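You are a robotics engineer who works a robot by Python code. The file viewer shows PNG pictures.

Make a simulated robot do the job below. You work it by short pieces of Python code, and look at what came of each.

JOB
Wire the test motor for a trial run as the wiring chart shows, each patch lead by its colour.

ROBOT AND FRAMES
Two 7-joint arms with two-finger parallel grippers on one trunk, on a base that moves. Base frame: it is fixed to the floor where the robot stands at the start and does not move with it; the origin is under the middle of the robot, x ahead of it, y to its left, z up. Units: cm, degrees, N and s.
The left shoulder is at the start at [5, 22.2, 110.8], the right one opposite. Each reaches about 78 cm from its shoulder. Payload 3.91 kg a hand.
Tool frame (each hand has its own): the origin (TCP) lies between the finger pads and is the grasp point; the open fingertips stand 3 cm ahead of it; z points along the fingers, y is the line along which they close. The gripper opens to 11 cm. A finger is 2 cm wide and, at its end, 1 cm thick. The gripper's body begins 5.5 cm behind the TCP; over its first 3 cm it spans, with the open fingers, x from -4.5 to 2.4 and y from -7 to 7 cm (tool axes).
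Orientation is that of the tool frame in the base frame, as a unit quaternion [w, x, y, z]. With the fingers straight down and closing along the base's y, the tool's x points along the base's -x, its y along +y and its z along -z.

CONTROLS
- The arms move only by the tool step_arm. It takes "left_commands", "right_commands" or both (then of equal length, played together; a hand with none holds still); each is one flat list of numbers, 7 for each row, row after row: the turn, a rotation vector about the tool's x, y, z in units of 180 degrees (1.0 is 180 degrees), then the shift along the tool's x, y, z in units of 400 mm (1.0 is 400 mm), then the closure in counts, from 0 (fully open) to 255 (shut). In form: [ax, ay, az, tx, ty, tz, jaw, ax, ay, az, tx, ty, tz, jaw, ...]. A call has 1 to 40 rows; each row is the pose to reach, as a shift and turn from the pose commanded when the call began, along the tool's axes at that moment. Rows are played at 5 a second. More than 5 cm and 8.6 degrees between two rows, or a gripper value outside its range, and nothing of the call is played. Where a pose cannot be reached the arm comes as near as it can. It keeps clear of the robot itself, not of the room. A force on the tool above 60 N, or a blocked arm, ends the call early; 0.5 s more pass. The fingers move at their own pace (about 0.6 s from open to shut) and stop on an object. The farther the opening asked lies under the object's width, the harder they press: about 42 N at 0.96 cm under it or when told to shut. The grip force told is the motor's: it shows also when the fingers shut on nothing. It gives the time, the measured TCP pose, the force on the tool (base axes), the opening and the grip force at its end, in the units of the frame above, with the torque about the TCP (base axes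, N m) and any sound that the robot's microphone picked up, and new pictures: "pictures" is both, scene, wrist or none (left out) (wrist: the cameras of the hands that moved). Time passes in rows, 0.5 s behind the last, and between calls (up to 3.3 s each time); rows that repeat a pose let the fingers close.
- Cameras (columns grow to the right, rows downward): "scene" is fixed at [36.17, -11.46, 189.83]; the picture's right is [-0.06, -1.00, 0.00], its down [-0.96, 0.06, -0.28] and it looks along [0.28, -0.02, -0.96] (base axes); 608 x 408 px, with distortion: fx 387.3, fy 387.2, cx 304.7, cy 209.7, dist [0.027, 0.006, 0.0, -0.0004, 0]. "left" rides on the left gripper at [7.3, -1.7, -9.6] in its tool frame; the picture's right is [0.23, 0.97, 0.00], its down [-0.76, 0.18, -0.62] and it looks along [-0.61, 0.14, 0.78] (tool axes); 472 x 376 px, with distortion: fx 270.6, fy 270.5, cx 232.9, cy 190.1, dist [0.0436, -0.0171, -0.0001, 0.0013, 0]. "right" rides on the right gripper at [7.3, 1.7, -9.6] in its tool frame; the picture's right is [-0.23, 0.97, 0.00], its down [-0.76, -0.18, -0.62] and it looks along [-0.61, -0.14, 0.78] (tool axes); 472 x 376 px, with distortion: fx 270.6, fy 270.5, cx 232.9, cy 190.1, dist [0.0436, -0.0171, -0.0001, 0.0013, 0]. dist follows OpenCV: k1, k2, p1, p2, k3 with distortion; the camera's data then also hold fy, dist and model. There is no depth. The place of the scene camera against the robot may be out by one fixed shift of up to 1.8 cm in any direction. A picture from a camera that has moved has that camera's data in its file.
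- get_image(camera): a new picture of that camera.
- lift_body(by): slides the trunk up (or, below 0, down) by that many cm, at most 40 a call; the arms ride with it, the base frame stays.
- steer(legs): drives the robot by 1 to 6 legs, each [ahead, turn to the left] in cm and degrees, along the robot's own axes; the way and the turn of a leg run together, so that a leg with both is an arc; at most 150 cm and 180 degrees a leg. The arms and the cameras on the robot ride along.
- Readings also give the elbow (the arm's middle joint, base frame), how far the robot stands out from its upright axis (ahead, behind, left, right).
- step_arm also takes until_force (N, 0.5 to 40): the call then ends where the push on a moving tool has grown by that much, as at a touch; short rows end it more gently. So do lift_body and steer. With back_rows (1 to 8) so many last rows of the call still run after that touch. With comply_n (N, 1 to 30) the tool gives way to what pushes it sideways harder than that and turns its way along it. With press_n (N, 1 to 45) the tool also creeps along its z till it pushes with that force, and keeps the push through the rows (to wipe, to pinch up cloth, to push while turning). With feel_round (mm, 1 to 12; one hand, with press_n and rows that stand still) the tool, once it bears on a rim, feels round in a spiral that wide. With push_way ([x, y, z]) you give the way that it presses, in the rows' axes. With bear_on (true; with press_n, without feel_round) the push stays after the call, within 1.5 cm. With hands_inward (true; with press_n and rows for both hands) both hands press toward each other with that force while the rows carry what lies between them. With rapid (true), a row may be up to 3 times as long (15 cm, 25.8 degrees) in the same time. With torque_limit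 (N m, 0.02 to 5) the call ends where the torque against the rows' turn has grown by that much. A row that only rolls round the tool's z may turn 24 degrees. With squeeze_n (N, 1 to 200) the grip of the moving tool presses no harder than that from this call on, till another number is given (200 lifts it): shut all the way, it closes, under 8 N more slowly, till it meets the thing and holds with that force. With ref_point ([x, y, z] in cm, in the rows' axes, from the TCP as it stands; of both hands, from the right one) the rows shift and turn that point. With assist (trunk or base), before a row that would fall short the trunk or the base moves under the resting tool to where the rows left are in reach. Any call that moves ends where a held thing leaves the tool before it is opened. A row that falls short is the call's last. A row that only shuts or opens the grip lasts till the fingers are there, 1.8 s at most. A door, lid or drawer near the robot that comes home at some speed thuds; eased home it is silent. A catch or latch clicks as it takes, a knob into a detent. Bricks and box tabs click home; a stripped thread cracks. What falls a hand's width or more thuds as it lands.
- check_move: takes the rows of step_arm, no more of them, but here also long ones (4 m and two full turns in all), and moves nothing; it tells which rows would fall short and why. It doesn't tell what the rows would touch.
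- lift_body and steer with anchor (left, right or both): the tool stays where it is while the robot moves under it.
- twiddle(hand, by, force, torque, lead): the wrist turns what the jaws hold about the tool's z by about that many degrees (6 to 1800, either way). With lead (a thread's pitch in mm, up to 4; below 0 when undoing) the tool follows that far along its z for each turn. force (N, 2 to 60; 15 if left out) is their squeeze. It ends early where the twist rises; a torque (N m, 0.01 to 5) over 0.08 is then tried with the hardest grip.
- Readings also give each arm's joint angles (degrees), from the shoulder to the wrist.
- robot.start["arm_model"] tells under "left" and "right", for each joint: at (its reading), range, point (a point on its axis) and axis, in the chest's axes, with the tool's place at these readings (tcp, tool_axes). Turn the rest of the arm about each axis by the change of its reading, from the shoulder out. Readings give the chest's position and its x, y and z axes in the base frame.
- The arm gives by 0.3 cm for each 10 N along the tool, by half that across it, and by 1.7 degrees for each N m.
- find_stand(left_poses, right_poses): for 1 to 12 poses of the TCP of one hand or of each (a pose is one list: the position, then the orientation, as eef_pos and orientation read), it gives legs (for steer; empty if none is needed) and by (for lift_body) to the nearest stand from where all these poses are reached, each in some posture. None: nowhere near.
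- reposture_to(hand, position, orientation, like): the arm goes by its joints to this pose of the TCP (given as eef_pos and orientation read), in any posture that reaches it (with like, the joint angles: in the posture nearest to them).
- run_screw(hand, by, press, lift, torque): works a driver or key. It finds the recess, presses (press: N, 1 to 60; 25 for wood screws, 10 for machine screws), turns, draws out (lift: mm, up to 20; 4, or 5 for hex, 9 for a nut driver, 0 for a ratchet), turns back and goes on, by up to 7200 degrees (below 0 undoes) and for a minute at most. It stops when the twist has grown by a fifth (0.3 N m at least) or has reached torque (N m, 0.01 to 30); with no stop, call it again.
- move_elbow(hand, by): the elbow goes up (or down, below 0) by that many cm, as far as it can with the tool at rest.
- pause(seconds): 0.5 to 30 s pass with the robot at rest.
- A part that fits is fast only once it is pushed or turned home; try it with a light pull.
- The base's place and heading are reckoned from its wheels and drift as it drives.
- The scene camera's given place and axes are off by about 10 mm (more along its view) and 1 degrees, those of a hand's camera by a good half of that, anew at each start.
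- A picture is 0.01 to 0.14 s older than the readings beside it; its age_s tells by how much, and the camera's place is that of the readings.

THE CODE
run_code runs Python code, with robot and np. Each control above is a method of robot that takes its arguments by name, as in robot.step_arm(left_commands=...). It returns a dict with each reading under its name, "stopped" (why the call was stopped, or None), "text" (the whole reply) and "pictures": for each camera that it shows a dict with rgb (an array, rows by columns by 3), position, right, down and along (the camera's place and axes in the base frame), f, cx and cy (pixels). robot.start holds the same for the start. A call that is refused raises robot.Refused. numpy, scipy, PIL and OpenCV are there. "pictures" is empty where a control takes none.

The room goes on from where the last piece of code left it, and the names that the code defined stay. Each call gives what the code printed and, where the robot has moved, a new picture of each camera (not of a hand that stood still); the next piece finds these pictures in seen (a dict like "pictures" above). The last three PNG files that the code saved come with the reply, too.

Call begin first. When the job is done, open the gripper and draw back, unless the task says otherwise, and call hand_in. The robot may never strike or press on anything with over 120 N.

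Request:
begin()

```text
The code runs in /workdir/runs/start0.
time: 0.0
left_eef_pos: [38.92, 10.75, 108.32]
left_orientation: [0.0, -0.001, 1.0, 0.0]
left_contact_force: [0.2, 0.3, 0.7]
left_moment: [-0.01, 0.0, 0.01]
left_gripper_width: 11.03
left_grasp_force: 0.0
left_joint angles: [113.1, 33.7, -86.4, 103.5, -67.1, 101.0, -107.3]
left_elbow: [28.76, 37.09, 121.18]
right_eef_pos: [31.03, -14.38, 110.81]
right_orientation: [0.0, 0.0, 1.0, 0.0]
right_contact_force: [0.1, 0.1, -0.1]
right_moment: [0.01, 0.04, 0.04]
right_gripper_width: 11.03
right_grasp_force: 0.0
right_joint angles: [102.2, 40.1, -62.1, 119.1, -62.2, 115.2, -92.2]
right_elbow: [28.09, -39.91, 116.78]
trunk travel left (down, up): [-35.0, 13.2]
robot x, y, heading: [0.46, -0.19, 0.1]
stands out: [43.4, 29.3, 42.9, 46.9]
chest position: [-0.09, 0.02, 110.81]
chest axes: [[1.0, 0.0, 0.0], [0.0, 1.0, 0.0], [0.0, 0.0, 1.0]]
at 0 s; pictures: scene, right, left
```

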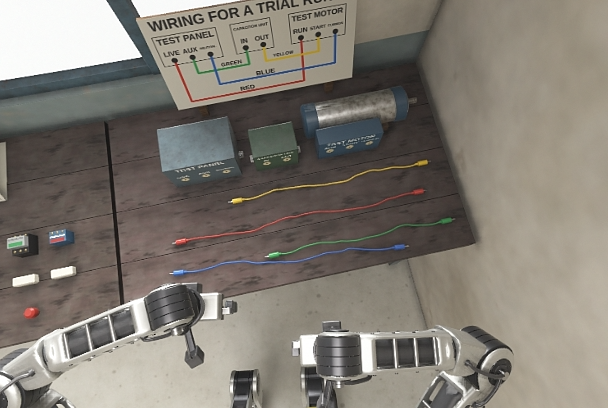

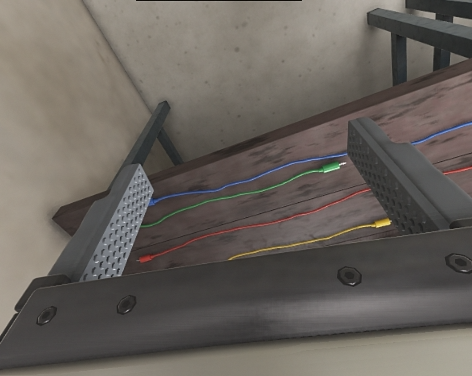

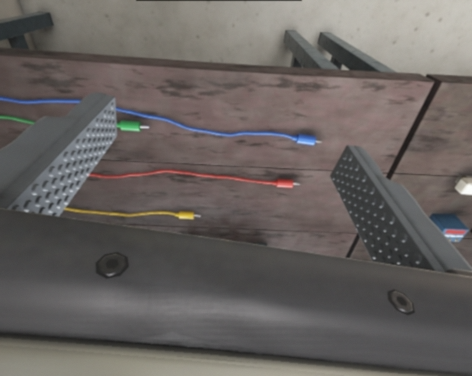

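```python
from PIL import Image
import cv2, json
st=robot.start
print(st.keys())
for k,v in st.items():
    if k not in('pictures','text'): print(k,v)
for c,p in st['pictures'].items():
    print(c,{k:v for k,v in p.items() if k!='rgb'})
im=Image.fromarray(st['pictures']['scene']['rgb'])
im.crop((130,0,380,120)).resize((1500,720),Image.LANCZOS).save('a.png')
im.crop((140,80,480,300)).resize((1530,990),Image.LANCZOS).save('b.png')
```

```text
dict_keys(['stopped', 'text', 'time', 'left_eef_pos', 'left_orientation', 'left_contact_force', 'left_moment', 'left_gripper_width', 'left_grasp_force', 'left_joint angles', 'left_elbow', 'right_eef_pos', 'right_orientation', 'right_contact_force', 'right_moment', 'right_gripper_width', 'right_grasp_force', 'right_joint angles', 'right_elbow', 'trunk travel left (down, up)', 'robot x, y, heading', 'stands out', 'chest position', 'chest axes', 'pictures', 'arm_model'])
stopped None
time 0.0
left_eef_pos [38.92, 10.75, 108.32]
left_orientation [0.0, -0.001, 1.0, 0.0]
left_contact_force [0.2, 0.3, 0.7]
left_moment [-0.01, 0.0, 0.01]
left_gripper_width 11.03
left_grasp_force 0.0
left_joint angles [113.1, 33.7, -86.4, 103.5, -67.1, 101.0, -107.3]
left_elbow [28.76, 37.09, 121.18]
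right_eef_pos [31.03, -14.38, 110.81]
right_orientation [0.0, 0.0, 1.0, 0.0]
right_contact_force [0.1, 0.1, -0.1]
right_moment [0.01, 0.04, 0.04]
right_gripper_width 11.03
right_grasp_force 0.0
right_joint angles [102.2, 40.1, -62.1, 119.1, -62.2, 115.2, -92.2]
right_elbow [28.09, -39.91, 116.78]
trunk travel left (down, up) [-35.0, 13.2]
robot x, y, heading [0.46, -0.19, 0.1]
stands out [43.4, 29.3, 42.9, 46.9]
chest position [-0.09, 0.02, 110.81]
chest axes [[1.0, 0.0, 0.0], [0.0, 1.0, 0.0], [0.0, 0.0, 1.0]]
arm_model {'left': {'at': [113.1, 33.67, -86.42, 103.46, -67.14, 100.98, -107.29], 'range': [[-66.0, 170.0], [-23.0, 147.0], [-147.0, 147.0], [2.0, 144.0], [-164.0, 164.0], [-115.0, 115.0], [-172.0, 172.0]], 'point': [[5.0, 15.78, 0.0], [5.0, 22.22, 0.0], [11.83, 27.17, 2.91], [28.75, 37.06, 10.27], [33.17, 29.12, 12.79], [38.9, 10.77, 16.53], [38.91, 10.77, 11.03]], 'axis': [[0.0, -1.0, 0.0], [-0.3923, 0.0, 0.9198], [-0.7656, -0.5544, -0.3265], [0.4234, -0.052, -0.9045], [-0.293, 0.9368, -0.191], [0.9544, 0.2985, 0.0001], [-0.0002, 0.0005, 1.0]], 'slides': [False, False, False, False, False, False, False], 'tcp': [38.91, 10.76, -2.47], 'tool_axes': [[-1.0, -0.0014, -0.0002], [-0.0014, 1.0, -0.0005], [0.0002, -0.0005, -1.0]]}, 'right': {'at': [102.2, 40.06, -62.12, 119.13, -62.15, 115.16, -92.23], 'range': [[-66.0, 170.0], [-23.0, 147.0], [-147.0, 147.0], [2.0, 144.0], [-164.0, 164.0], [-115.0, 115.0], [-172.0, 172.0]], 'point': [[5.0, -15.78, 0.0], [5.0, -22.22, 0.0], [11.68, -27.97, 1.44], [28.18, -40.03, 5.97], [30.25, -32.16, 10.73], [30.95, -14.45, 19.06], [30.94, -14.45, 13.56]], 'axis': [[0.0, -1.0, 0.0], [0.2113, 0.0, -0.9774], [0.748, -0.6437, 0.1617], [-0.4809, -0.3578, 0.8004], [0.0353, 0.9043, 0.4255], [-0.9992, 0.0388, 0.0006], [-0.0006, 0.0004, -1.0]],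 'slides': [False, False, False, False, False, False, False], 'tcp': [30.94, -14.44, 0.06], 'tool_axes': [[-1.0, -0.0002, 0.0006], [-0.0002, 1.0, 0.0004], [-0.0006, 0.0004, -1.0]]}}
scene {'position': array([ 36.17, -11.46, 189.83]), 'right': array([-0.0629, -0.998 ,  0.    ]), 'down': array([-0.9581,  0.0603, -0.2801]), 'along': array([ 0.2796, -0.0176, -0.96  ]), 'f': 387.3, 'cx': 304.7, 'cy': 209.7, 'fy': 387.2, 'dist': array([ 0.027 ,  0.006 ,  0.    , -0.0004,  0.    ]), 'model': 'radial', 'age_s': 0.013}
right {'position': array([ 23.72, -12.81, 120.54]), 'right': array([2.269e-01, 9.739e-01, 4.000e-04]), 'down': array([ 0.7621, -0.1778,  0.6225]), 'along': array([ 0.6064, -0.1409, -0.7826]), 'f': 270.6, 'cx': 232.9, 'cy': 190.1, 'fy': 270.5, 'dist': array([ 0.0436, -0.0171, -0.0001,  0.0013,  0.    ]), 'model': 'radial', 'age_s': 0.018}
left {'position': array([ 31.64,   9.1 , 117.88]), 'right': array([-2.284e-01,  9.736e-01, -9.000e-04]), 'down': array([0.7614, 0.1792, 0.623 ]), 'along': array([ 0.6067,  0.1416, -0.7823]), 'f': 270.6, 'cx': 232.9, 'cy': 190.1, 'fy': 270.5, 'dist': array([ 0.0436, -0.0171, -0.0001,  0.0013,  0.    ]), 'model': 'radial', 'age_s': 0.035}
at 0 s; pictures: a.png, b.png
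```

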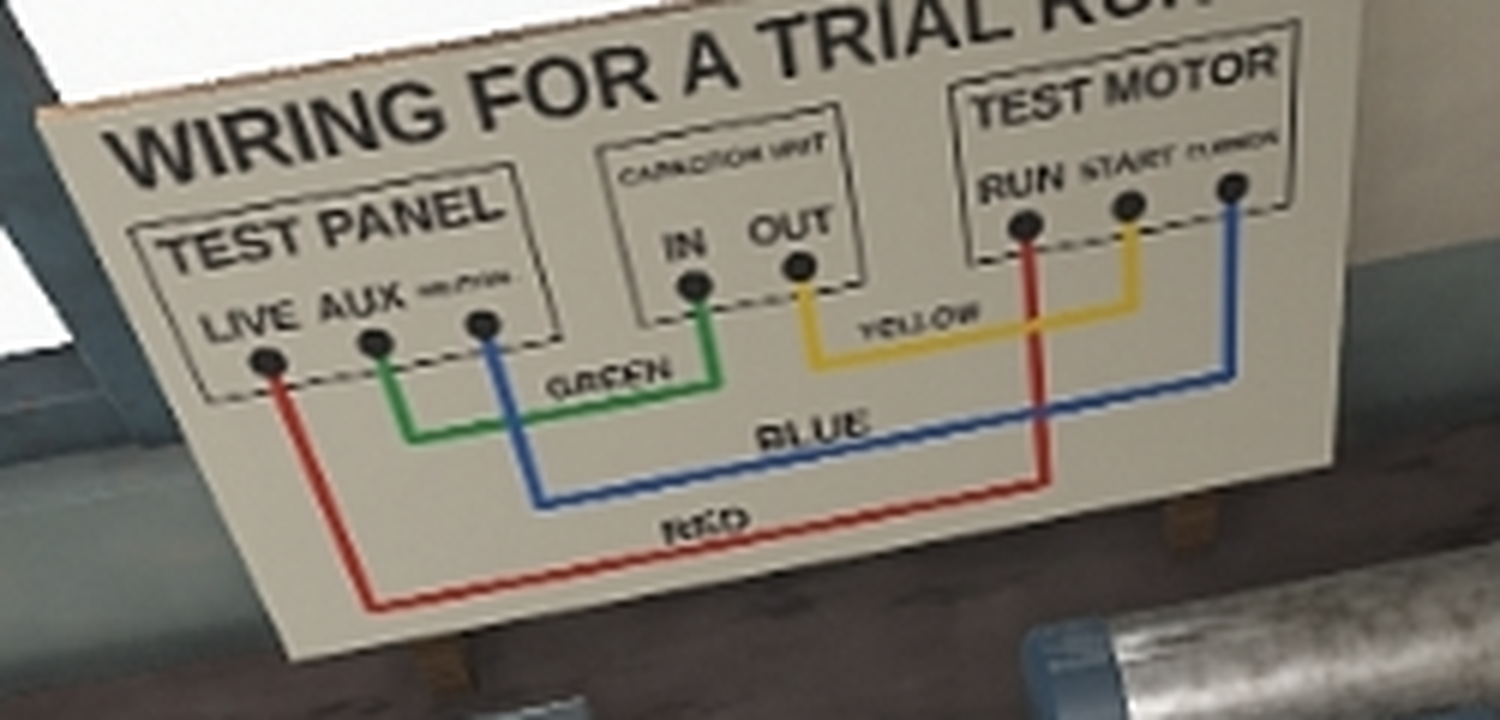

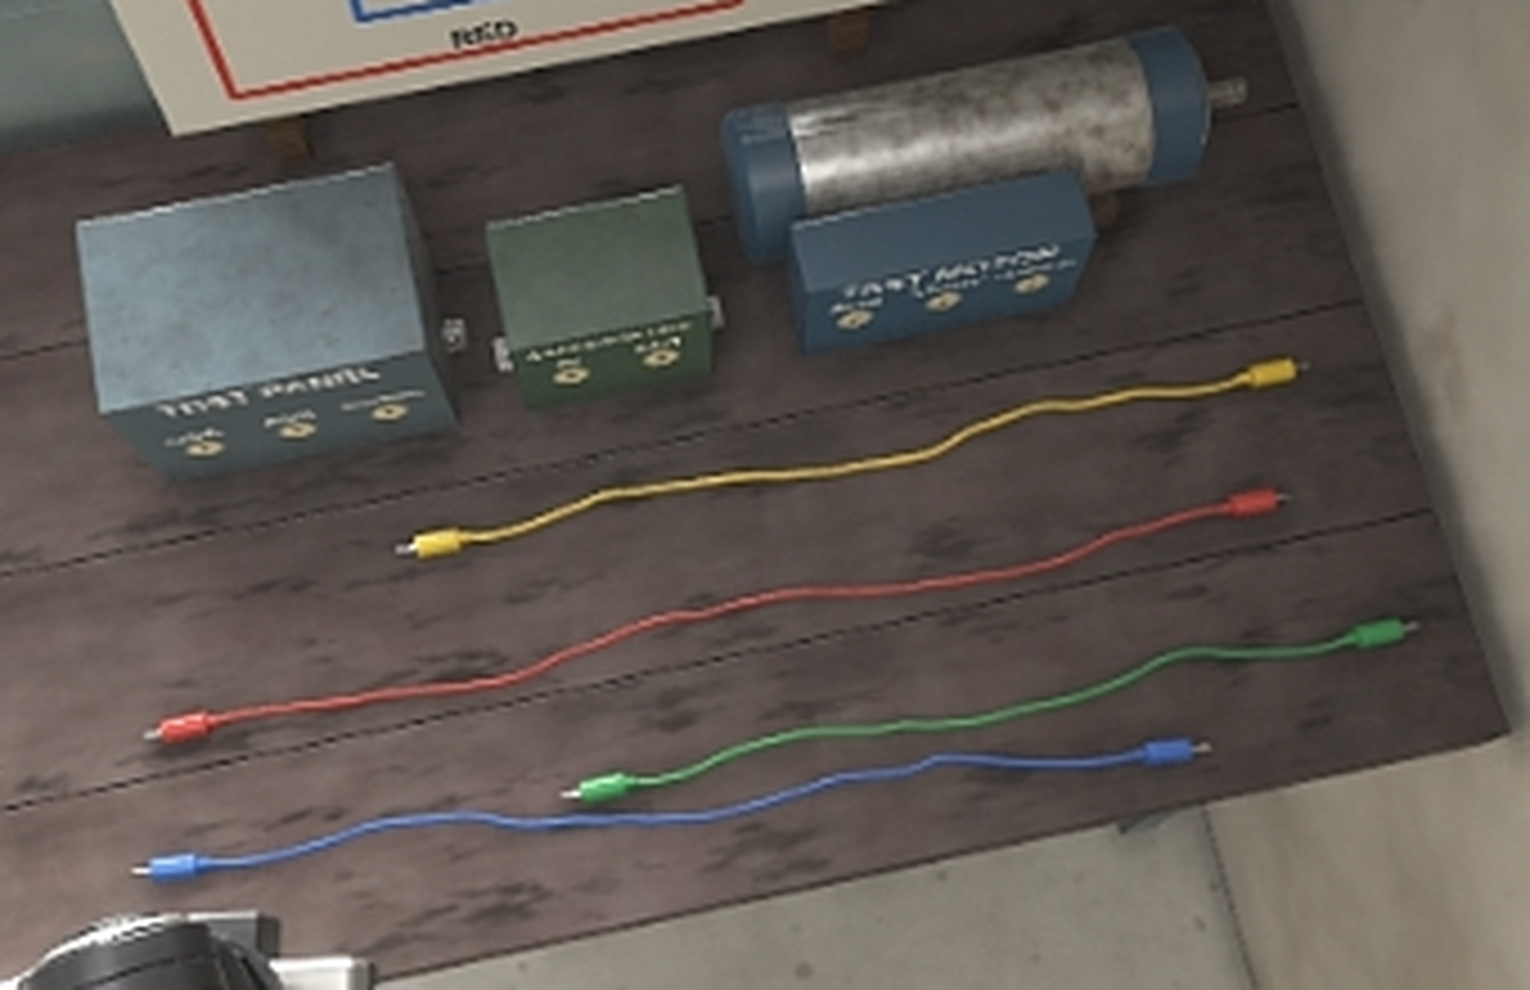

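```python
from scipy.spatial.transform import Rotation as Rot
from scipy.optimize import least_squares
np.set_printoptions(precision=2,suppress=True,linewidth=160)
def K(p): return np.array([[p['f'],0,p['cx']],[0,p.get('fy',p['f']),p['cy']],[0,0,1.]])
def Rc(p):
    M=np.array([p['right'],p['down'],p['along']]).T
    U,_,V=np.linalg.svd(M); return U@V
def ray(p,uv):
    n=cv2.undistortPoints(np.array([[uv]],float),K(p),np.array(p['dist'],float))[0,0]
    d=Rc(p)@np.array([n[0],n[1],1]); return np.array(p['position'],float),d/np.linalg.norm(d)
def proj(p,X):
    X=np.atleast_2d(np.array(X,float)); c=(X-p['position'])@Rc(p)
    return cv2.projectPoints(c,np.zeros(3),np.zeros(3),K(p),np.array(p['dist'],float))[0][:,0,:]
def onz(p,uv,z):
    o,d=ray(p,uv); return o+d*(z-o[2])/d[2]
def tri(obs):
    A=np.zeros((3,3));b=np.zeros(3)
    rs=[ray(p,uv) for p,uv in obs]
    for o,d in rs:
        M=np.eye(3)-np.outer(d,d);A+=M;b+=M@o
    X=np.linalg.solve(A,b)
    return X,[float(np.linalg.norm(np.cross(X-o,d))) for o,d in rs]
S0,L0,R0=[st['pictures'][k] for k in('scene','left','right')]
def sb(x,y): return (140+x/4.5-.5,80+y/4.5-.5)
print('blueL',tri([(S0,sb(173,866)),(L0,(307,140))]))
print('redL',tri([(S0,sb(184,727)),(L0,(286,184))]))
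print('yelL',tri([(S0,sb(438,543)),(L0,(186,215)),(R0,(382,223))]))
print('grnL',tri([(S0,sb(603,788)),(L0,(129,126)),(R0,(331,168))]))
print('redR',tri([(S0,sb(1253,502)),(R0,(145,259))]))
```

```text
blueL (array([53.24, 27.52, 70.48]), [1.288596772688286, 1.2885967726882925])
redL (array([62.43, 26.29, 72.94]), [1.2608225913308888, 1.2608225913308666])
yelL (array([72.73,  8.18, 77.52]), [1.3809377110675176, 0.9204881542653671, 1.1848475787588941])
grnL (array([54.93, -2.62, 78.21]), [1.255405745450778, 1.1393178172568903, 1.1958281593228826])
redR (array([ 72.79, -47.57,  78.06]), [0.769370601462949, 0.7693706014629438])
at 0 s; pictures: none, as the robot has not moved
```

```python
for n,uv in dict(frontR=(476,241),frontM=(130,303),frontL=(0,328),backR=(414,63),panelBL=sb(165,482),panelBR=sb(458,428),capBL=sb(530,408),capBR=sb(712,372),motBL=sb(803,356),motBR=sb(1072,305),
   yL=sb(438,543),yR=sb(1272,373),rL=sb(184,727),rR=sb(1253,502),gL=sb(603,788),gR=sb(1380,633),bL=sb(173,866),bR=sb(1168,752)).items():
    print(n,onz(S0,uv,76))
print('wall floor',onz(S0,(408,262),0),onz(S0,(428,328),0))
last=dict(st)
def upd(r):
    global last
    last={**last,**r}; return r
def q2R(q): return Rot.from_quat([q[1],q[2],q[3],q[0]]).as_matrix()
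def R2q(R):
    q=Rot.from_matrix(R).as_quat(); return [float(q[3]),float(q[0]),float(q[1]),float(q[2])]
def pose(h): return np.array(last[h+'_eef_pos'],float),q2R(last[h+'_orientation'])
RD=np.diag([-1.,1,-1])
def ori(yaw,lean=0,roll=0):
    # yaw: heading of tool -x; lean: fingers tip toward that heading
    return Rot.from_euler('z',yaw,degrees=True).as_matrix()@Rot.from_euler('x',roll,degrees=True).as_matrix()@Rot.from_euler('y',-lean,degrees=True).as_matrix()@RD
print(ori(0,30))
JAW={'left':0,'right':0}
def jw(cm): return float(np.clip(round(255*(1-cm/11.03)),0,255))
def row(p0,R0,p,R,j):
    return list(Rot.from_matrix(R0.T@R).as_rotvec()/np.pi)+list(R0.T@(np.array(p)-p0)/40)+[j]
def path(p0,R0,wps,ds=3.,da=6.):
    out=[];pa,Ra=p0,R0
    for p,R in wps:
        p=np.array(p,float); rv=Rot.from_matrix(Ra.T@R).as_rotvec()
        n=max(1,int(np.ceil(max(np.linalg.norm(p-pa)/ds,np.degrees(np.linalg.norm(rv))/da))))
        for i in range(1,n+1):
            t=i/n; out.append((pa+(p-pa)*t,Ra@Rot.from_rotvec(rv*t).as_matrix()))
        pa,Ra=p,R
    return out
def chk(h,wps,ds=5,da=12):
    p0,R0=pose(h); ps=path(p0,R0,wps,ds,da)
    rows=[float(x) for p,R in ps for x in row(p0,R0,p,R,JAW[h])]
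    return robot.check_move(**{h+'_commands':rows})['text']
print(chk('left',[((60,10,100),ori(7,20))]))
```

```text
frontR [ 56.43 -63.82  76.  ]
frontM [44.88 37.69 76.  ]
frontL [40.69 72.36 76.  ]
backR [119.13 -54.14  76.  ]
panelBL [79.28 25.81 76.  ]
panelBR [82.03  5.61 76.  ]
capBL [83.22  0.56 76.  ]
capBR [ 85.15 -12.33  76.  ]
motBL [ 85.96 -18.82  76.  ]
motBR [ 88.67 -38.24  76.  ]
yL [73.69  7.12 76.  ]
yR [ 82.56 -51.65  76.  ]
rL [61.93 24.05 76.  ]
rR [ 73.12 -48.95  76.  ]
gL [56.08 -3.46 76.  ]
gR [ 63.33 -56.09  76.  ]
bL [52.78 24.49 76.  ]
bR [ 56.14 -40.84  76.  ]
wall floor [ 61.61 -63.8    0.  ] [ 30.44 -68.76   0.  ]
[[-0.87  0.    0.5 ]
 [ 0.    1.    0.  ]
 [-0.5   0.   -0.87]]
every row is in reach
at 0 s; pictures: scene
```

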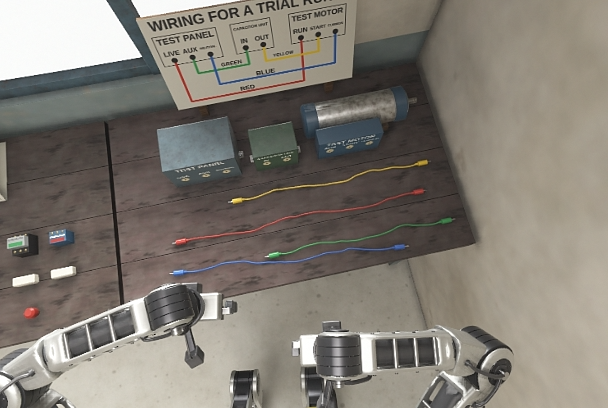

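```python
def brief(r,h):
    print(h,'pos',np.array(r[h+'_eef_pos']),'F',r[h+'_contact_force'],'w',r[h+'_gripper_width'],'g',r[h+'_grasp_force'],'J',r[h+'_joint angles'],'elb',r[h+'_elbow'],'stopped',r['stopped'])
def go(h,wps,jaw=None,ds=3.,da=6.,pics=None,hold=0,quiet=False,**kw):
    if jaw is not None: JAW[h]=jaw
    p0,R0=pose(h); ps=path(p0,R0,wps,ds,da); ps+= [ps[-1]]*hold
    assert len(ps)<=40,len(ps)
    rows=[float(x) for p,R in ps for x in row(p0,R0,p,R,JAW[h])]
    if pics: kw['pictures']=pics
    r=upd(robot.step_arm(**{h+'_commands':rows},**kw))
    if not quiet:
        brief(r,h)
        p,R=pose(h); print('   err',p-ps[-1][0],'ang %.1f'%np.degrees(Rot.from_matrix(R.T@ps[-1][1]).magnitude()))
    return r
print(chk('left',[((60,10,100),ori(8,25))]))
print(chk('right',[((60,-26,100),ori(8,25))]))
r=go('left',[((60,10,100),ori(8,25))])
r=go('right',[((60,-26,100),ori(8,25))])
print(r['text'])
```

```text
every row is in reach
every row is in reach
left pos [60.01 10.01 99.99] F [0.2, 0.6, 0.5] w 11.03 g 0.1 J [102.2, 19.9, -97.4, 73.0, -99.9, 78.5, -117.7] elb [32.99, 30.15, 116.39] stopped None
   err [ 0.01  0.01 -0.01] ang 0.4
right pos [ 59.86 -25.92 100.16] F [-0.3, 0.5, 0.1] w 11.03 g 0.1 J [94.3, 44.5, -84.4, 79.1, -99.9, 76.9, -152.8] elb [27.58, -41.73, 113.15] stopped None
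   err [-0.14  0.08  0.16] ang 0.3
time: 5.0
left_eef_pos: [59.98, 9.98, 99.96]
left_orientation: [0.214, -0.067, 0.974, 0.016]
left_contact_force: [0.0, 0.5, 0.9]
left_moment: [0.02, -0.02, 0.03]
left_gripper_width: 11.03
left_grasp_force: 0.1
left_joint angles: [102.1, 20.0, -97.5, 73.3, -100.1, 78.3, -117.4]
left_elbow: [33.11, 30.39, 116.87]
right_eef_pos: [59.86, -25.92, 100.16]
right_orientation: [0.214, -0.069, 0.974, 0.013]
right_contact_force: [-0.3, 0.5, 0.1]
right_moment: [-0.04, 0.03, -0.05]
right_gripper_width: 11.03
right_grasp_force: 0.1
right_joint angles: [94.3, 44.5, -84.4, 79.1, -99.9, 76.9, -152.8]
right_elbow: [27.58, -41.73, 113.15]
right joints allow a turn about the tool's z of: [330.0, -20.0]
trunk travel left (down, up): [-35.0, 13.2]
robot x, y, heading: [0.46, -0.19, 0.1]
stands out: [63.0, 29.3, 37.2, 48.1]
chest position: [0.08, 0.12, 110.83]
chest axes: [[1.0, 0.0, 0.0], [0.0, 1.0, -0.0002], [0.0, 0.0002, 1.0]]
at 5 s; pictures: scene, right, left
```

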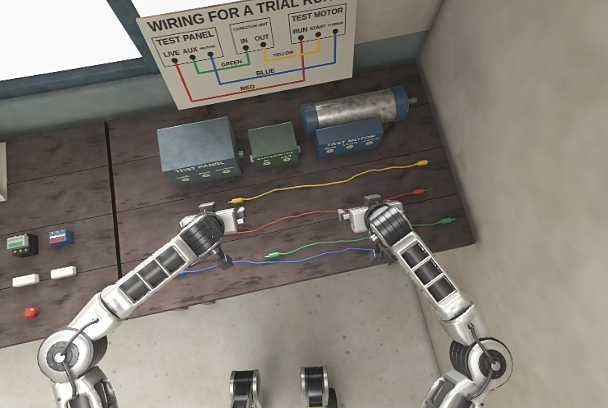

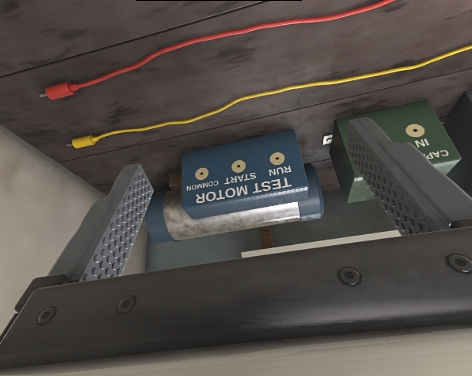

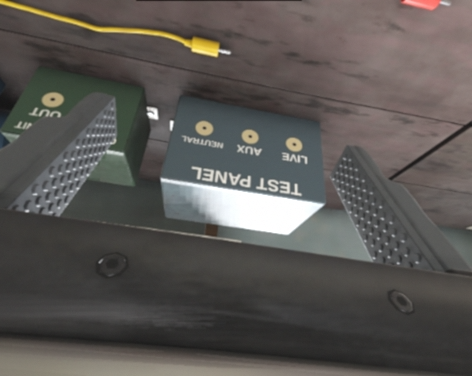

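```python
L1,R1=seen['left'],seen['right']
AM=st['arm_model']
def fk(h,q,pts=False):
    m=AM[h]; R=np.eye(3); t=np.zeros(3); P=[]
    for i in range(7):
        a=np.array(m['axis'][i]);a=a/np.linalg.norm(a); p=np.array(m['point'][i])
        P.append(R@p+t)
        Ri=Rot.from_rotvec(a*np.radians(q[i]-m['at'][i])).as_matrix()
        t=R@(p-Ri@p)+t; R=R@Ri
    pos=R@np.array(m['tcp'])+t; Rt=R@np.array(m['tool_axes']).T
    return (pos,Rt,np.array(P)) if pts else (pos,Rt)
for h in('left','right'):
    p,R=fk(h,last[h+'_joint angles']); print(p+last['chest position'],last[h+'_eef_pos'])
def ik(h,p,R,q0,w=0.02):
    rg=np.array(AM[h]['range']); q0=np.clip(q0,rg[:,0]+.1,rg[:,1]-.1)
    def f(q):
        a,B=fk(h,q); return np.r_[a-p,np.degrees(Rot.from_matrix(B@R.T).as_rotvec())*.5,(q-q0)*w*.1]
    s=least_squares(f,q0,bounds=(rg[:,0],rg[:,1]),max_nfev=60); return s.x,np.linalg.norm(s.fun[:6])
# table frame (u,v): heading 8 deg
T={'left':[('yL',74,-3,79,98),('rL',65,15,79,98),('gL',55,-11,79,98),('bL',56,17,79,98),('LIVE',79,10,84,8),('NEU',79,-2,84,8),('IN',79,-14.5,84,8),('OUT',79,-20.5,84,8)],
   'right':[('yR',74.6,-62,79,-82),('rR',65.6,-58,79,-82),('gR',55,-64,79,-82),('bR',50,-48,79,-82),('IN',79,-14.5,84,8),('RUN',79,-34,84,8),('COM',79,-46.4,84,8)]}
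for bu,bv,cz in[(20,-10,108),(22,-14,105)]:
  print('stand',bu,bv,cz)
  for h in T:
    q0=np.array(last[h+'_joint angles'])
    qf=q0.copy(); qf[4]+=180; qf[5]*=-1; qf[6]+=180
    for n,u,v,z,yaw in T[h]:
        p=np.array([u-bu,v-bv,z-cz]);R=ori(yaw-8,22)
        a,e=ik(h,p,R,q0); b,e2=ik(h,p,R,qf)
        print(h,n,a.round(0),'%.1f'%e,'| flip',b.round(0),'%.1f'%e2)
```

```text
[60.09 10.11 99.81] [59.98, 9.98, 99.96]
[ 60.   -25.84 100.04] [59.86, -25.92, 100.16]
stand 20 -10 108
left yL [  83.   -1. -104.   49. -100.   92.  -39.] 0.0 | flip [  83.   -1. -104.   49.   80.  -92.  141.] 0.0
left rL [  87.   40. -107.   97. -106.   90.  -30.] 0.0 | flip [  87.   40. -107.   97.   74.  -90.  150.] 0.0
left gL [  87.   -2. -108.   90.  -92.   94.    3.] 0.0 | flip [  64.    1.  -84.   87.   62. -115.  172.] 1.8
left bL [  85.   53. -108.  119. -111.   93.  -20.] 0.0 | flip [  85.   53. -108.  119.   69.  -93.  160.] 0.0
left LIVE [  90.   36. -103.   80. -105.   62. -130.] 0.0 | flip [  90.   36. -103.   80.   75.  -62.   50.] 0.0
left NEU [  90.   18. -102.   73. -106.   66. -120.] 0.0 | flip [  90.   18. -102.   73.   74.  -66.   60.] 0.0
left IN [  88.   -4. -101.   52. -104.   68. -118.] 0.0 | flip [  88.   -4. -101.   52.   76.  -68.   62.] 0.0
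left OUT [  86.  -20. -101.   31. -102.   68. -125.] 0.0 | flip [  86.  -20. -101.   31.   78.  -68.   55.] 0.0
right yR [  78.   46.  -92.   45. -111.   77.  -86.] 0.0 | flip [ 78.  46. -92.  45.  69. -77.  94.] 0.0
right rR [  76.   65.  -93.   84. -115.   83.  -66.] 0.0 | flip [ 76.  65. -93.  84.  65. -83. 114.] 0.0
right gR [  78.   87.  -99.  101. -117.   76.  -69.] 0.0 | flip [ 78.  87. -99. 101.  63. -76. 111.] 0.0
right bR [  73.   80.  -98.  129. -122.   91.  -36.] 0.0 | flip [ 73.  80. -98. 129.  58. -90. 144.] 0.0
right IN [  83.   13.  -91.   69. -114.   73. -120.] 0.0 | flip [ 83.  13. -91.  69.  66. -73.  60.] 0.0
right RUN [  82.   42.  -90.   80. -110.   67. -137.] 0.0 | flip [ 82.  42. -90.  80.  70. -67.  43.] 0.0
right COM [  81.   53.  -88.   73. -102.   63. -157.] 0.0 | flip [ 81.  53. -88.  73.  78. -63.  23.] 0.0
stand 22 -14 105
left yL [  88.   11. -104.   67.  -98.   94.  -33.] 0.0 | flip [  88.   11. -104.   67.   82.  -94.  147.] 0.0
left rL [  91.   49. -108.  105. -106.   92.  -33.] 0.0 | flip [  91.   49. -108.  105.   74.  -92.  147.] 0.0
left gL [  95.    5. -110.  104.  -87.   91.    8.] 0.0 | flip [ 127.  -19. -140.  104.  130.  -53.  172.] 0.0
left bL [  90.   63. -109.  126. -110.   95.  -25.] 0.0 | flip [  90.   63. -109.  126.   70.  -95.  155.] 0.0
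left LIVE [  94.   45. -102.   88. -103.   65. -133.] 0.0 | flip [  94.   45. -102.   88.   77.  -65.   47.] 0.0
left NEU [  94.   28. -102.   84. -105.   69. -119.] 0.0 | flip [  94.   28. -102.   84.   75.  -69.   61.] 0.0
left IN [  92.    7. -101.   69. -104.   72. -113.] 0.0 | flip [  92.    7. -101.   69.   76.  -72.   67.] 0.0
left OUT [  91.   -5. -100.   57. -103.   72. -114.] 0.0 | flip [  91.   -5. -100.   57.   77.  -72.   66.] 0.0
right yR [  81.   52.  -91.   64. -113.   85.  -75.] 0.0 | flip [ 81.  53. -91.  64.  67. -85. 105.] 0.0
right rR [  79.   67.  -92.   96. -115.   90.  -59.] 0.0 | flip [ 79.  67. -92.  96.  65. -90. 121.] 0.0
right gR [  81.   90.  -98.  113. -117.   84.  -63.] 0.0 | flip [ 81.  90. -98. 113.  63. -84. 117.] 0.0
right bR [  76.   77.  -96.  138. -117.   98.  -28.] 0.0 | flip [ 76.  77. -96. 138.  63. -98. 152.] 0.0
right IN [  86.    9.  -91.   71. -113.   78. -115.] 0.0 | flip [ 86.   9. -91.  71.  67. -78.  65.] 0.0
right RUN [  85.   40.  -89.   88. -110.   73. -130.] 0.0 | flip [ 85.  40. -89.  88.  70. -73.  50.] 0.0
right COM [  85.   54.  -89.   84. -105.   68. -147.] 0.0 | flip [ 85.  54. -89.  84.  75. -68.  33.] 0.0
at 5 s; pictures: none, as the robot has not moved
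```

```python
r=go('left',[((44,12,106),ori(8,15))],pics='none')
r=go('right',[((44,-16,106),ori(0,15))],pics='none')
print(r['stands out'])
r=upd(robot.steer(legs=[[0,-9],[22.5,0],[0,16.8]]))
print(r['text'])
```

```text
left pos [ 43.91  12.19 105.99] F [0.1, 0.0, -0.7] w 11.03 g 0.1 J [111.3, 36.0, -89.8, 107.0, -84.9, 94.0, -101.2] elb [28.62, 38.17, 120.16] stopped None
   err [-0.09  0.19 -0.01] ang 0.5
right pos [ 43.96 -15.99 105.94] F [-0.8, 0.4, 0.1] w 11.03 g 0.0 J [105.0, 43.7, -81.5, 109.6, -87.2, 97.5, -113.9] elb [27.0, -41.31, 116.96] stopped None
   err [-0.04  0.01 -0.06] ang 0.6
[47.0, 29.3, 43.7, 47.6]
time: 12.0
left_eef_pos: [63.57, 14.7, 105.96]
left_orientation: [0.132, -0.137, 0.982, 0.017]
left_contact_force: [0.1, -0.4, -1.0]
left_moment: [-0.02, -0.01, 0.02]
left_gripper_width: 11.03
left_grasp_force: 0.2
left_joint angles: [112.5, 35.8, -91.0, 106.7, -84.0, 93.3, -101.4]
left_elbow: [44.61, 38.2, 120.34]
right_eef_pos: [67.45, -13.21, 105.97]
right_orientation: [0.13, -0.068, 0.989, 0.013]
right_contact_force: [0.2, 0.2, 0.2]
right_moment: [0.01, 0.02, 0.0]
right_gripper_width: 11.03
right_grasp_force: 0.0
right_joint angles: [104.9, 43.6, -81.5, 109.2, -87.1, 97.6, -114.2]
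right_elbow: [54.24, -40.24, 116.76]
trunk travel left (down, up): [-34.9, 13.3]
robot x, y, heading: [21.63, -3.19, 7.9]
stands out: [46.9, 29.3, 43.7, 47.6]
chest position: [21.72, -3.34, 110.83]
chest axes: [[0.9905, 0.1372, 0.0001], [-0.1372, 0.9905, 0.0004], [0.0, -0.0004, 1.0]]
at 12 s; pictures: scene, right, left
```

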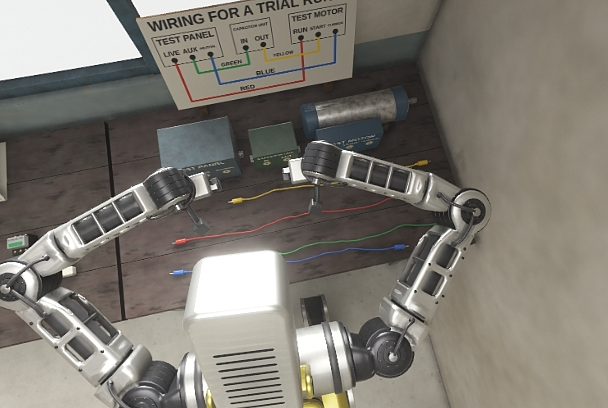

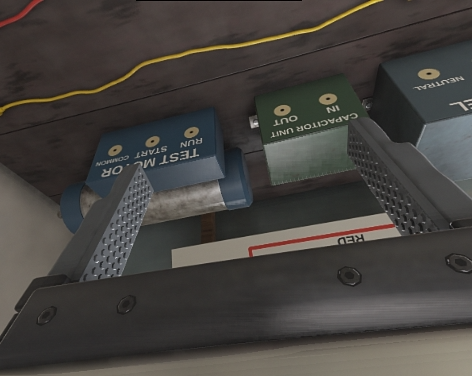

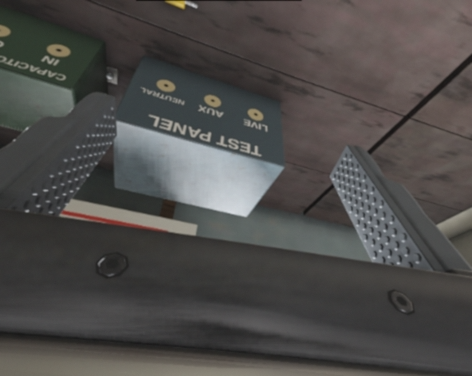

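```python
L2,R2=seen['left'],seen['right']; S2=seen['scene']
SK={}
SK['LIVE']=tri([(L1,(294,145)),(L2,(255.5,115)),(S0,sb(204,449))])
SK['AUX']=tri([(L1,(250,136.5)),(L2,(213,101)),(S0,sb(297,430))])
SK['NEU']=tri([(L1,(204,128)),(L2,(166,86)),(R2,(429,74)),(S0,sb(390,412))])
SK['IN']=tri([(R1,(415,131)),(L2,(58,51)),(R2,(328,99)),(S0,sb(570,376))])
SK['OUT']=tri([(L1,(52,100)),(R2,(283,110)),(S0,sb(661,358))])
SK['RUN']=tri([(R1,(278,159)),(R2,(191,133)),(S0,sb(854,320))])
SK['START']=tri([(R1,(238.5,166)),(R2,(152,142)),(S0,sb(943,302))])
SK['COM']=tri([(R1,(202,174)),(R2,(115,151)),(S0,sb(1031,285))])
HD=8.
def W(u,v,z): 
    c,s=np.cos(np.radians(HD)),np.sin(np.radians(HD)); return np.array([c*u-s*v,s*u+c*v,z])
def UV(p):
    c,s=np.cos(np.radians(HD)),np.sin(np.radians(HD)); return np.array([c*p[0]+s*p[1],-s*p[0]+c*p[1],p[2]])
for k in SK: print(k,SK[k][0],UV(SK[k][0]),np.array(SK[k][1])); SK[k]=SK[k][0]
def show(p,name,box=None,s=3,marks=None,flip=False):
    im=p['rgb'].copy()
    if box is None: box=(0,0,im.shape[1],im.shape[0])
    x0,y0,x1,y1=[int(b) for b in box]
    I=np.array(Image.fromarray(im).crop((x0,y0,x1,y1)).resize(((x1-x0)*s,(y1-y0)*s),Image.BICUBIC))
    for m in (marks if marks is not None else []):
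        cv2.drawMarker(I,(int(round((m[0]-x0+.5)*s-.5)),int(round((m[1]-y0+.5)*s-.5))),(255,0,255),cv2.MARKER_CROSS,10,1)
    if flip: I=I[::-1,::-1]
    if name: Image.fromarray(I).save(name)
    return I
show(R2,'a.png',(80,50,460,220),4,proj(R2,list(SK.values())))
show(L2,'b.png',(0,0,380,170),4,proj(L2,list(SK.values())))
```

```text
LIVE [78.77 23.57 79.78] [81.28 12.38 79.78] [1.04 1.34 1.99]
AUX [80.74 17.41 78.55] [82.38  6.01 78.55] [1.06 1.24 1.49]
NEU [79.16 10.59 82.35] [79.86 -0.53 82.35] [0.62 1.13 1.4  2.24]
IN [80.47 -1.53 83.84] [ 79.48 -12.72  83.84] [0.37 1.32 1.07 2.07]
OUT [82.5  -7.61 82.5 ] [ 80.64 -19.01  82.5 ] [0.71 1.76 1.66]
RUN [ 84.5  -20.11  83.29] [ 80.88 -31.67  83.29] [0.88 1.12 1.88]
START [ 86.08 -26.31  82.51] [ 81.58 -38.03  82.51] [1.02 0.99 1.77]
COM [ 87.32 -32.48  82.26] [ 81.95 -44.32  82.26] [1.12 0.89 1.65]
at 12 s; pictures: a.png, b.png
```

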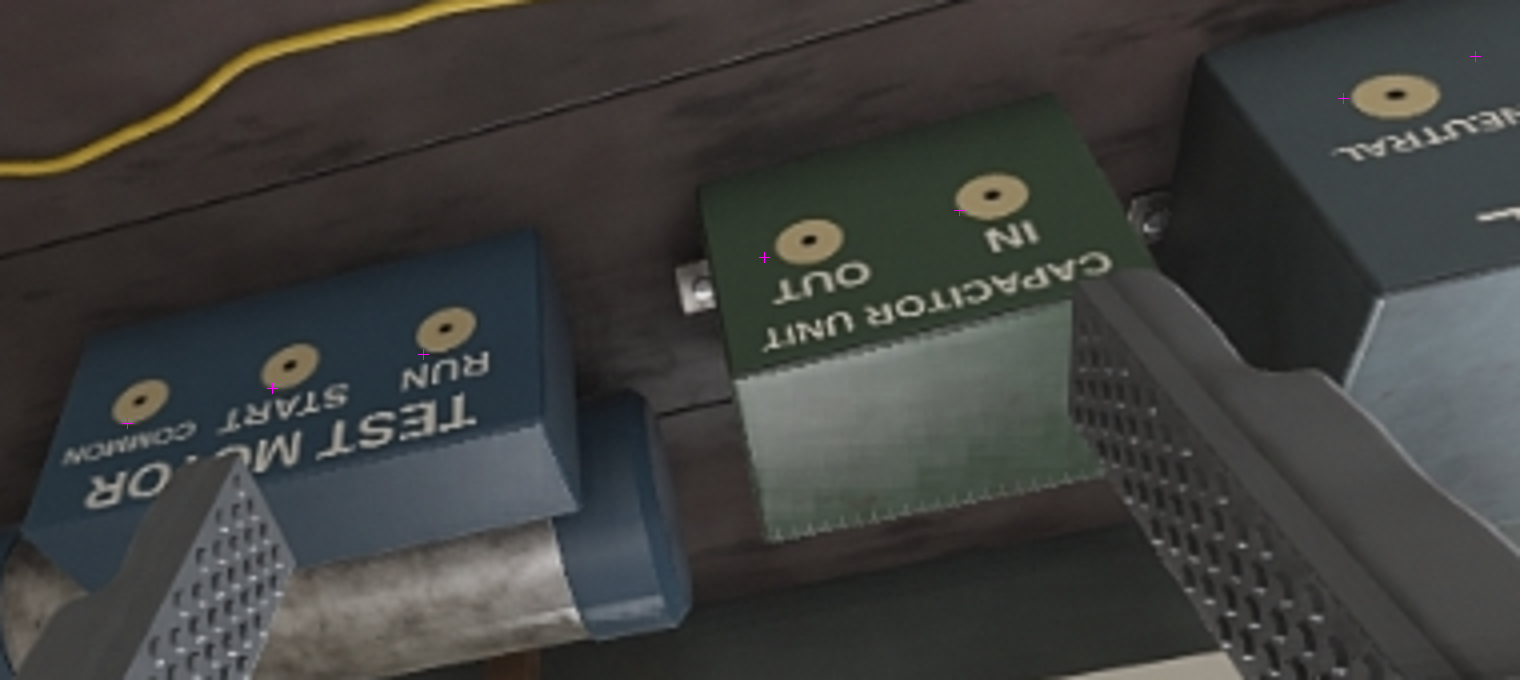

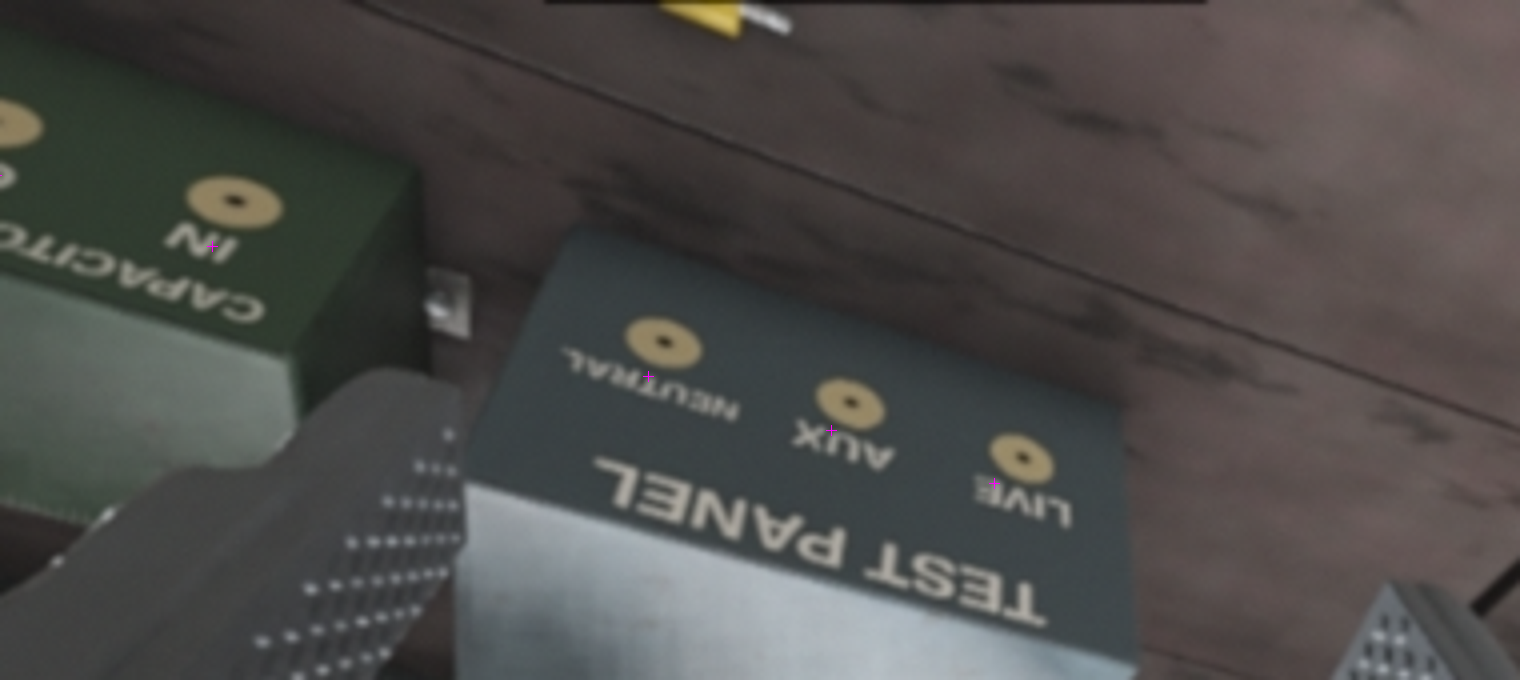

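```python
r=upd(robot.lift_body(by=-4))
def O(yaw,lean=0,roll=0): return ori(HD+yaw,lean,roll)
VIEWS=[]
def snap(h,store=True):
    r=upd(robot.get_image(camera=h)); p=r['pictures'][h]
    v=dict(h=h,pic=p,p=np.array(last[h+'_eef_pos'],float),R=q2R(last[h+'_orientation']))
    if store: VIEWS.append(v)
    return v
r=go('right',[(W(64,-36,100),O(0,20))],pics='none')
LV=[(66,6,96,0,25,0),(70,6,88,0,25,0),(68,14,92,-25,25,0),(64,4,92,0,30,20),(64,4,92,0,30,-20),(72,4,98,0,5,0),(68,-4,92,30,25,0),(66,-6,92,-10,35,0),(70,-12,90,0,25,0)]
for u,v,z,y,l,ro in LV:
    r=go('left',[(W(u,v,z),O(y,l,ro))],pics='none',hold=1); 
    if r['stopped']: break
    snap('left')
r=robot.get_image(camera='left'); print(r.keys())
ims=[v['pic']['rgb'] for v in VIEWS]
Image.fromarray(np.vstack([np.hstack(ims[i:i+3]) for i in(0,3,6)])).save('a.png')
```

```text
right pos [ 68.29 -26.96  99.94] F [-0.9, 0.3, 0.6] w 11.03 g 0.1 J [99.9, 69.6, -79.3, 116.5, -92.2, 92.5, -133.6] elb [45.35, -49.88, 109.4] stopped None
   err [-0.1  -0.22 -0.06] ang 0.4
left pos [64.37 15.17 95.9 ] F [-0.5, 0.3, 0.1] w 11.03 g 0.1 J [106.1, 40.3, -95.6, 117.5, -101.5, 83.0, -101.9] elb [44.35, 40.06, 112.99] stopped None
   err [-0.15  0.04 -0.1 ] ang 0.4
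left pos [68.44 15.55 87.99] F [0.1, 0.5, -0.4] w 11.03 g 0.0 J [96.5, 37.0, -101.0, 108.9, -111.9, 74.8, -103.4] elb [45.89, 39.0, 109.42] stopped None
   err [-0.04 -0.13 -0.01] ang 0.3
left pos [65.49 23.46 92.14] F [0.2, 0.8, 0.0] w 11.03 g 0.1 J [100.3, 58.7, -97.5, 114.8, -97.8, 67.5, -146.7] elb [37.02, 45.73, 109.97] stopped None
   err [0.1  0.13 0.14] ang 0.4
left pos [62.84 12.93 91.98] F [0.0, -0.3, -0.1] w 11.03 g 0.0 J [105.6, 24.5, -103.8, 118.3, -110.4, 96.9, -92.3] elb [49.01, 33.58, 113.59] stopped None
   err [ 0.02  0.06 -0.02] ang 0.4
left pos [62.88 12.72 92.05] F [0.1, -0.2, 0.6] w 11.03 g 0.1 J [95.2, 49.7, -93.6, 128.5, -115.6, 65.7, -89.3] elb [41.11, 43.25, 108.36] stopped None
   err [ 0.06 -0.15  0.05] ang 0.3
left pos [70.69 13.98 97.98] F [-0.2, 0.5, -0.6] w 11.03 g 0.0 J [104.7, 25.4, -92.9, 81.4, -81.1, 92.7, -124.0] elb [48.44, 33.88, 114.0] stopped None
   err [-0.05 -0.   -0.02] ang 0.5
left pos [67.82  5.6  91.79] F [-0.3, 0.3, -1.1] w 11.03 g 0.0 J [104.2, 11.8, -101.8, 95.9, -100.2, 89.4, -66.0] elb [51.31, 27.47, 113.71] stopped None
   err [-0.07  0.1  -0.21] ang 0.5
left pos [66.2   3.1  92.11] F [0.5, 0.1, 0.4] w 11.03 g 0.0 J [106.7, 18.7, -104.9, 113.2, -115.2, 73.5, -88.7] elb [49.92, 30.81, 114.65] stopped None
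   err [ 0.01 -0.14  0.11] ang 0.6
left pos [71.01 -2.23 90.03] F [0.1, 0.8, -0.4] w 11.03 g 0.1 J [101.2, 3.4, -102.3, 85.9, -102.8, 76.1, -94.8] elb [52.65, 23.33, 111.91] stopped None
   err [ 0.02 -0.09  0.03] ang 0.5
dict_keys(['stopped', 'text', 'taken', 'pictures'])
at 29 s; pictures: scene, right, left, a.png
```

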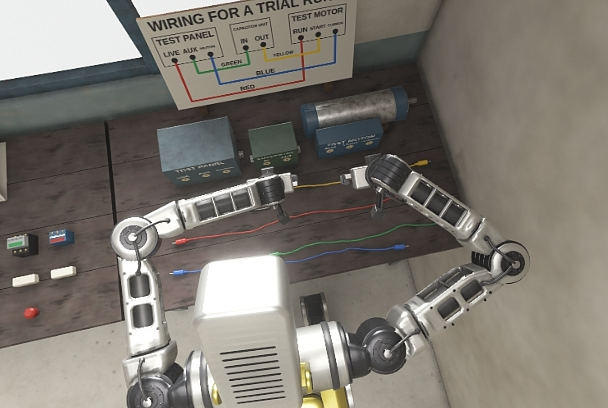

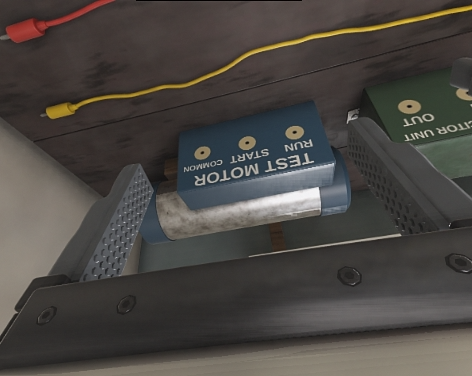

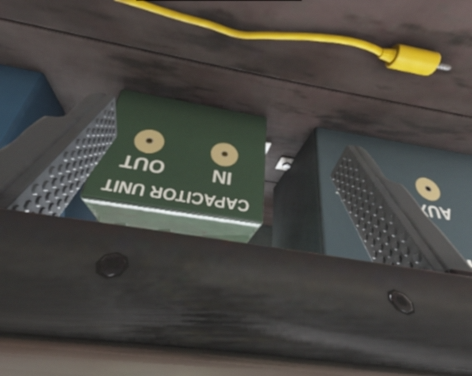

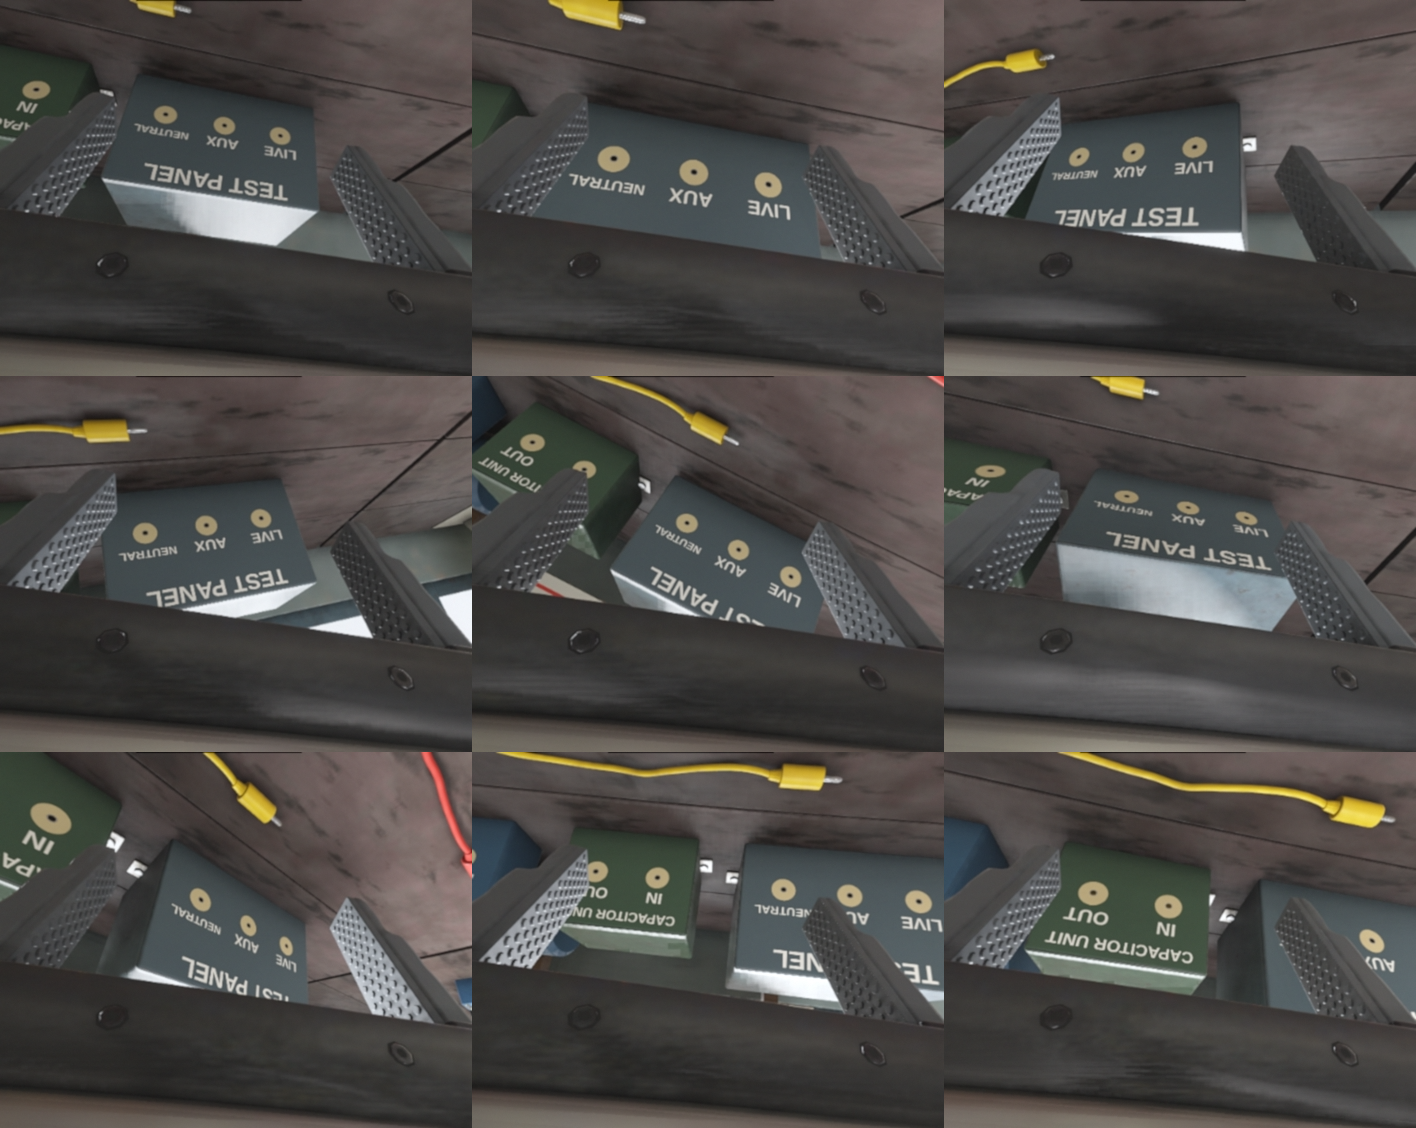

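```python
r=go('left',[(W(66,12,98),O(0,20))],pics='none')
RV=[(70,-37,88,0,25,0),(68,-28,92,-25,25,0),(65,-34,92,0,30,20),(66,-38,92,0,30,-15),(72,-34,98,0,5,0),(68,-38,92,15,25,0),(66,-24,92,0,35,0),(70,-16,89,0,25,0),(68,-10,92,-30,25,0),(68,-14,92,25,25,0)]
for u,v,z,y,l,ro in RV:
    r=go('right',[(W(u,v,z),O(y,l,ro))],pics='none',hold=1); print('   elbow v',UV(r['right_elbow'])[1].round(1))
    if r['stopped']: break
    snap('right')
ims=[v['pic']['rgb'] for v in VIEWS[9:]]
Image.fromarray(np.vstack([np.hstack(ims[i:i+3]) for i in(0,3,6)])).save('a.png')
```

```text
left pos [63.58 21.22 97.89] F [1.4, -0.1, 1.1] w 11.03 g 0.1 J [112.7, 50.0, -99.1, 115.6, -91.7, 82.5, -114.2] elb [39.67, 43.57, 114.49] stopped None
   err [-0.11  0.15 -0.11] ang 0.5
right pos [ 74.64 -26.98  88.08] F [-1.2, -0.5, 0.0] w 11.03 g 0.1 J [86.9, 66.9, -89.3, 109.7, -109.9, 70.4, -133.9] elb [46.6, -48.74, 105.93] stopped None
   err [ 0.17 -0.08  0.08] ang 0.4
   elbow v -54.8
right pos [ 71.06 -18.39  91.99] F [-0.2, 1.2, -0.2] w 11.03 g 0.1 J [91.3, 49.6, -86.7, 115.1, -112.5, 93.6, -91.0] elb [53.34, -43.42, 107.36] stopped None
   err [-0.18 -0.13 -0.01] ang 0.3
   elbow v -50.4
right pos [ 69.22 -24.48  92.11] F [-0.5, 0.5, 0.1] w 11.03 g 0.1 J [83.1, 80.2, -81.2, 122.6, -97.6, 57.2, -130.3] elb [40.47, -52.48, 106.3] stopped None
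   err [0.12 0.14 0.11] ang 0.5
   elbow v -57.6
right pos [ 70.52 -28.4   91.9 ] F [0.6, -0.3, 0.1] w 11.03 g 0.1 J [87.3, 70.2, -85.5, 124.4, -122.2, 85.6, -129.4] elb [45.24, -49.78, 106.64] stopped None
   err [-0.13  0.04 -0.1 ] ang 0.2
   elbow v -55.6
right pos [ 76.05 -23.76  98.09] F [-0.1, -0.4, -1.0] w 11.03 g 0.2 J [94.9, 47.8, -78.7, 84.8, -91.0, 101.6, -142.9] elb [53.86, -42.35, 109.21] stopped None
   err [ 0.02 -0.11  0.09] ang 0.5
   elbow v -49.4
right pos [ 72.72 -28.09  91.8 ] F [-0.2, -0.2, -0.7] w 11.03 g 0.1 J [82.5, 72.6, -77.5, 111.5, -100.3, 72.7, -155.4] elb [44.29, -50.63, 106.24] stopped None
   err [ 0.09  0.08 -0.2 ] ang 0.2
   elbow v -56.3
right pos [ 68.51 -14.61  91.83] F [0.2, 0.3, -0.3] w 11.03 g 0.0 J [81.2, 52.7, -80.2, 127.8, -126.2, 85.6, -105.8] elb [52.05, -44.25, 104.9] stopped None
   err [-0.19 -0.03 -0.17] ang 0.2
   elbow v -51.1
right pos [71.76 -6.02 89.21] F [0.0, -0.5, 0.4] w 11.03 g 0.2 J [81.3, 32.5, -81.6, 106.6, -119.9, 88.1, -107.6] elb [57.43, -35.17, 103.78] stopped None
   err [0.21 0.08 0.21] ang 0.0
   elbow v -42.8
right pos [68.63 -0.55 92.15] F [0.1, 0.7, 0.2] w 11.03 g 0.1 J [86.6, 14.8, -84.6, 97.8, -116.6, 103.9, -71.5] elb [59.38, -26.17, 107.07] stopped None
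   err [-0.1  -0.11  0.15] ang 0.3
   elbow v -34.2
right pos [69.37 -4.32 91.85] F [0.9, 0.1, -0.1] w 11.03 g 0.0 J [86.2, 36.1, -85.2, 110.9, -111.3, 77.3, -129.3] elb [56.83, -36.88, 107.12] stopped None
   err [ 0.08  0.08 -0.15] ang 0.3
   elbow v -44.4
at 47 s; pictures: scene, right, left, a.png
```

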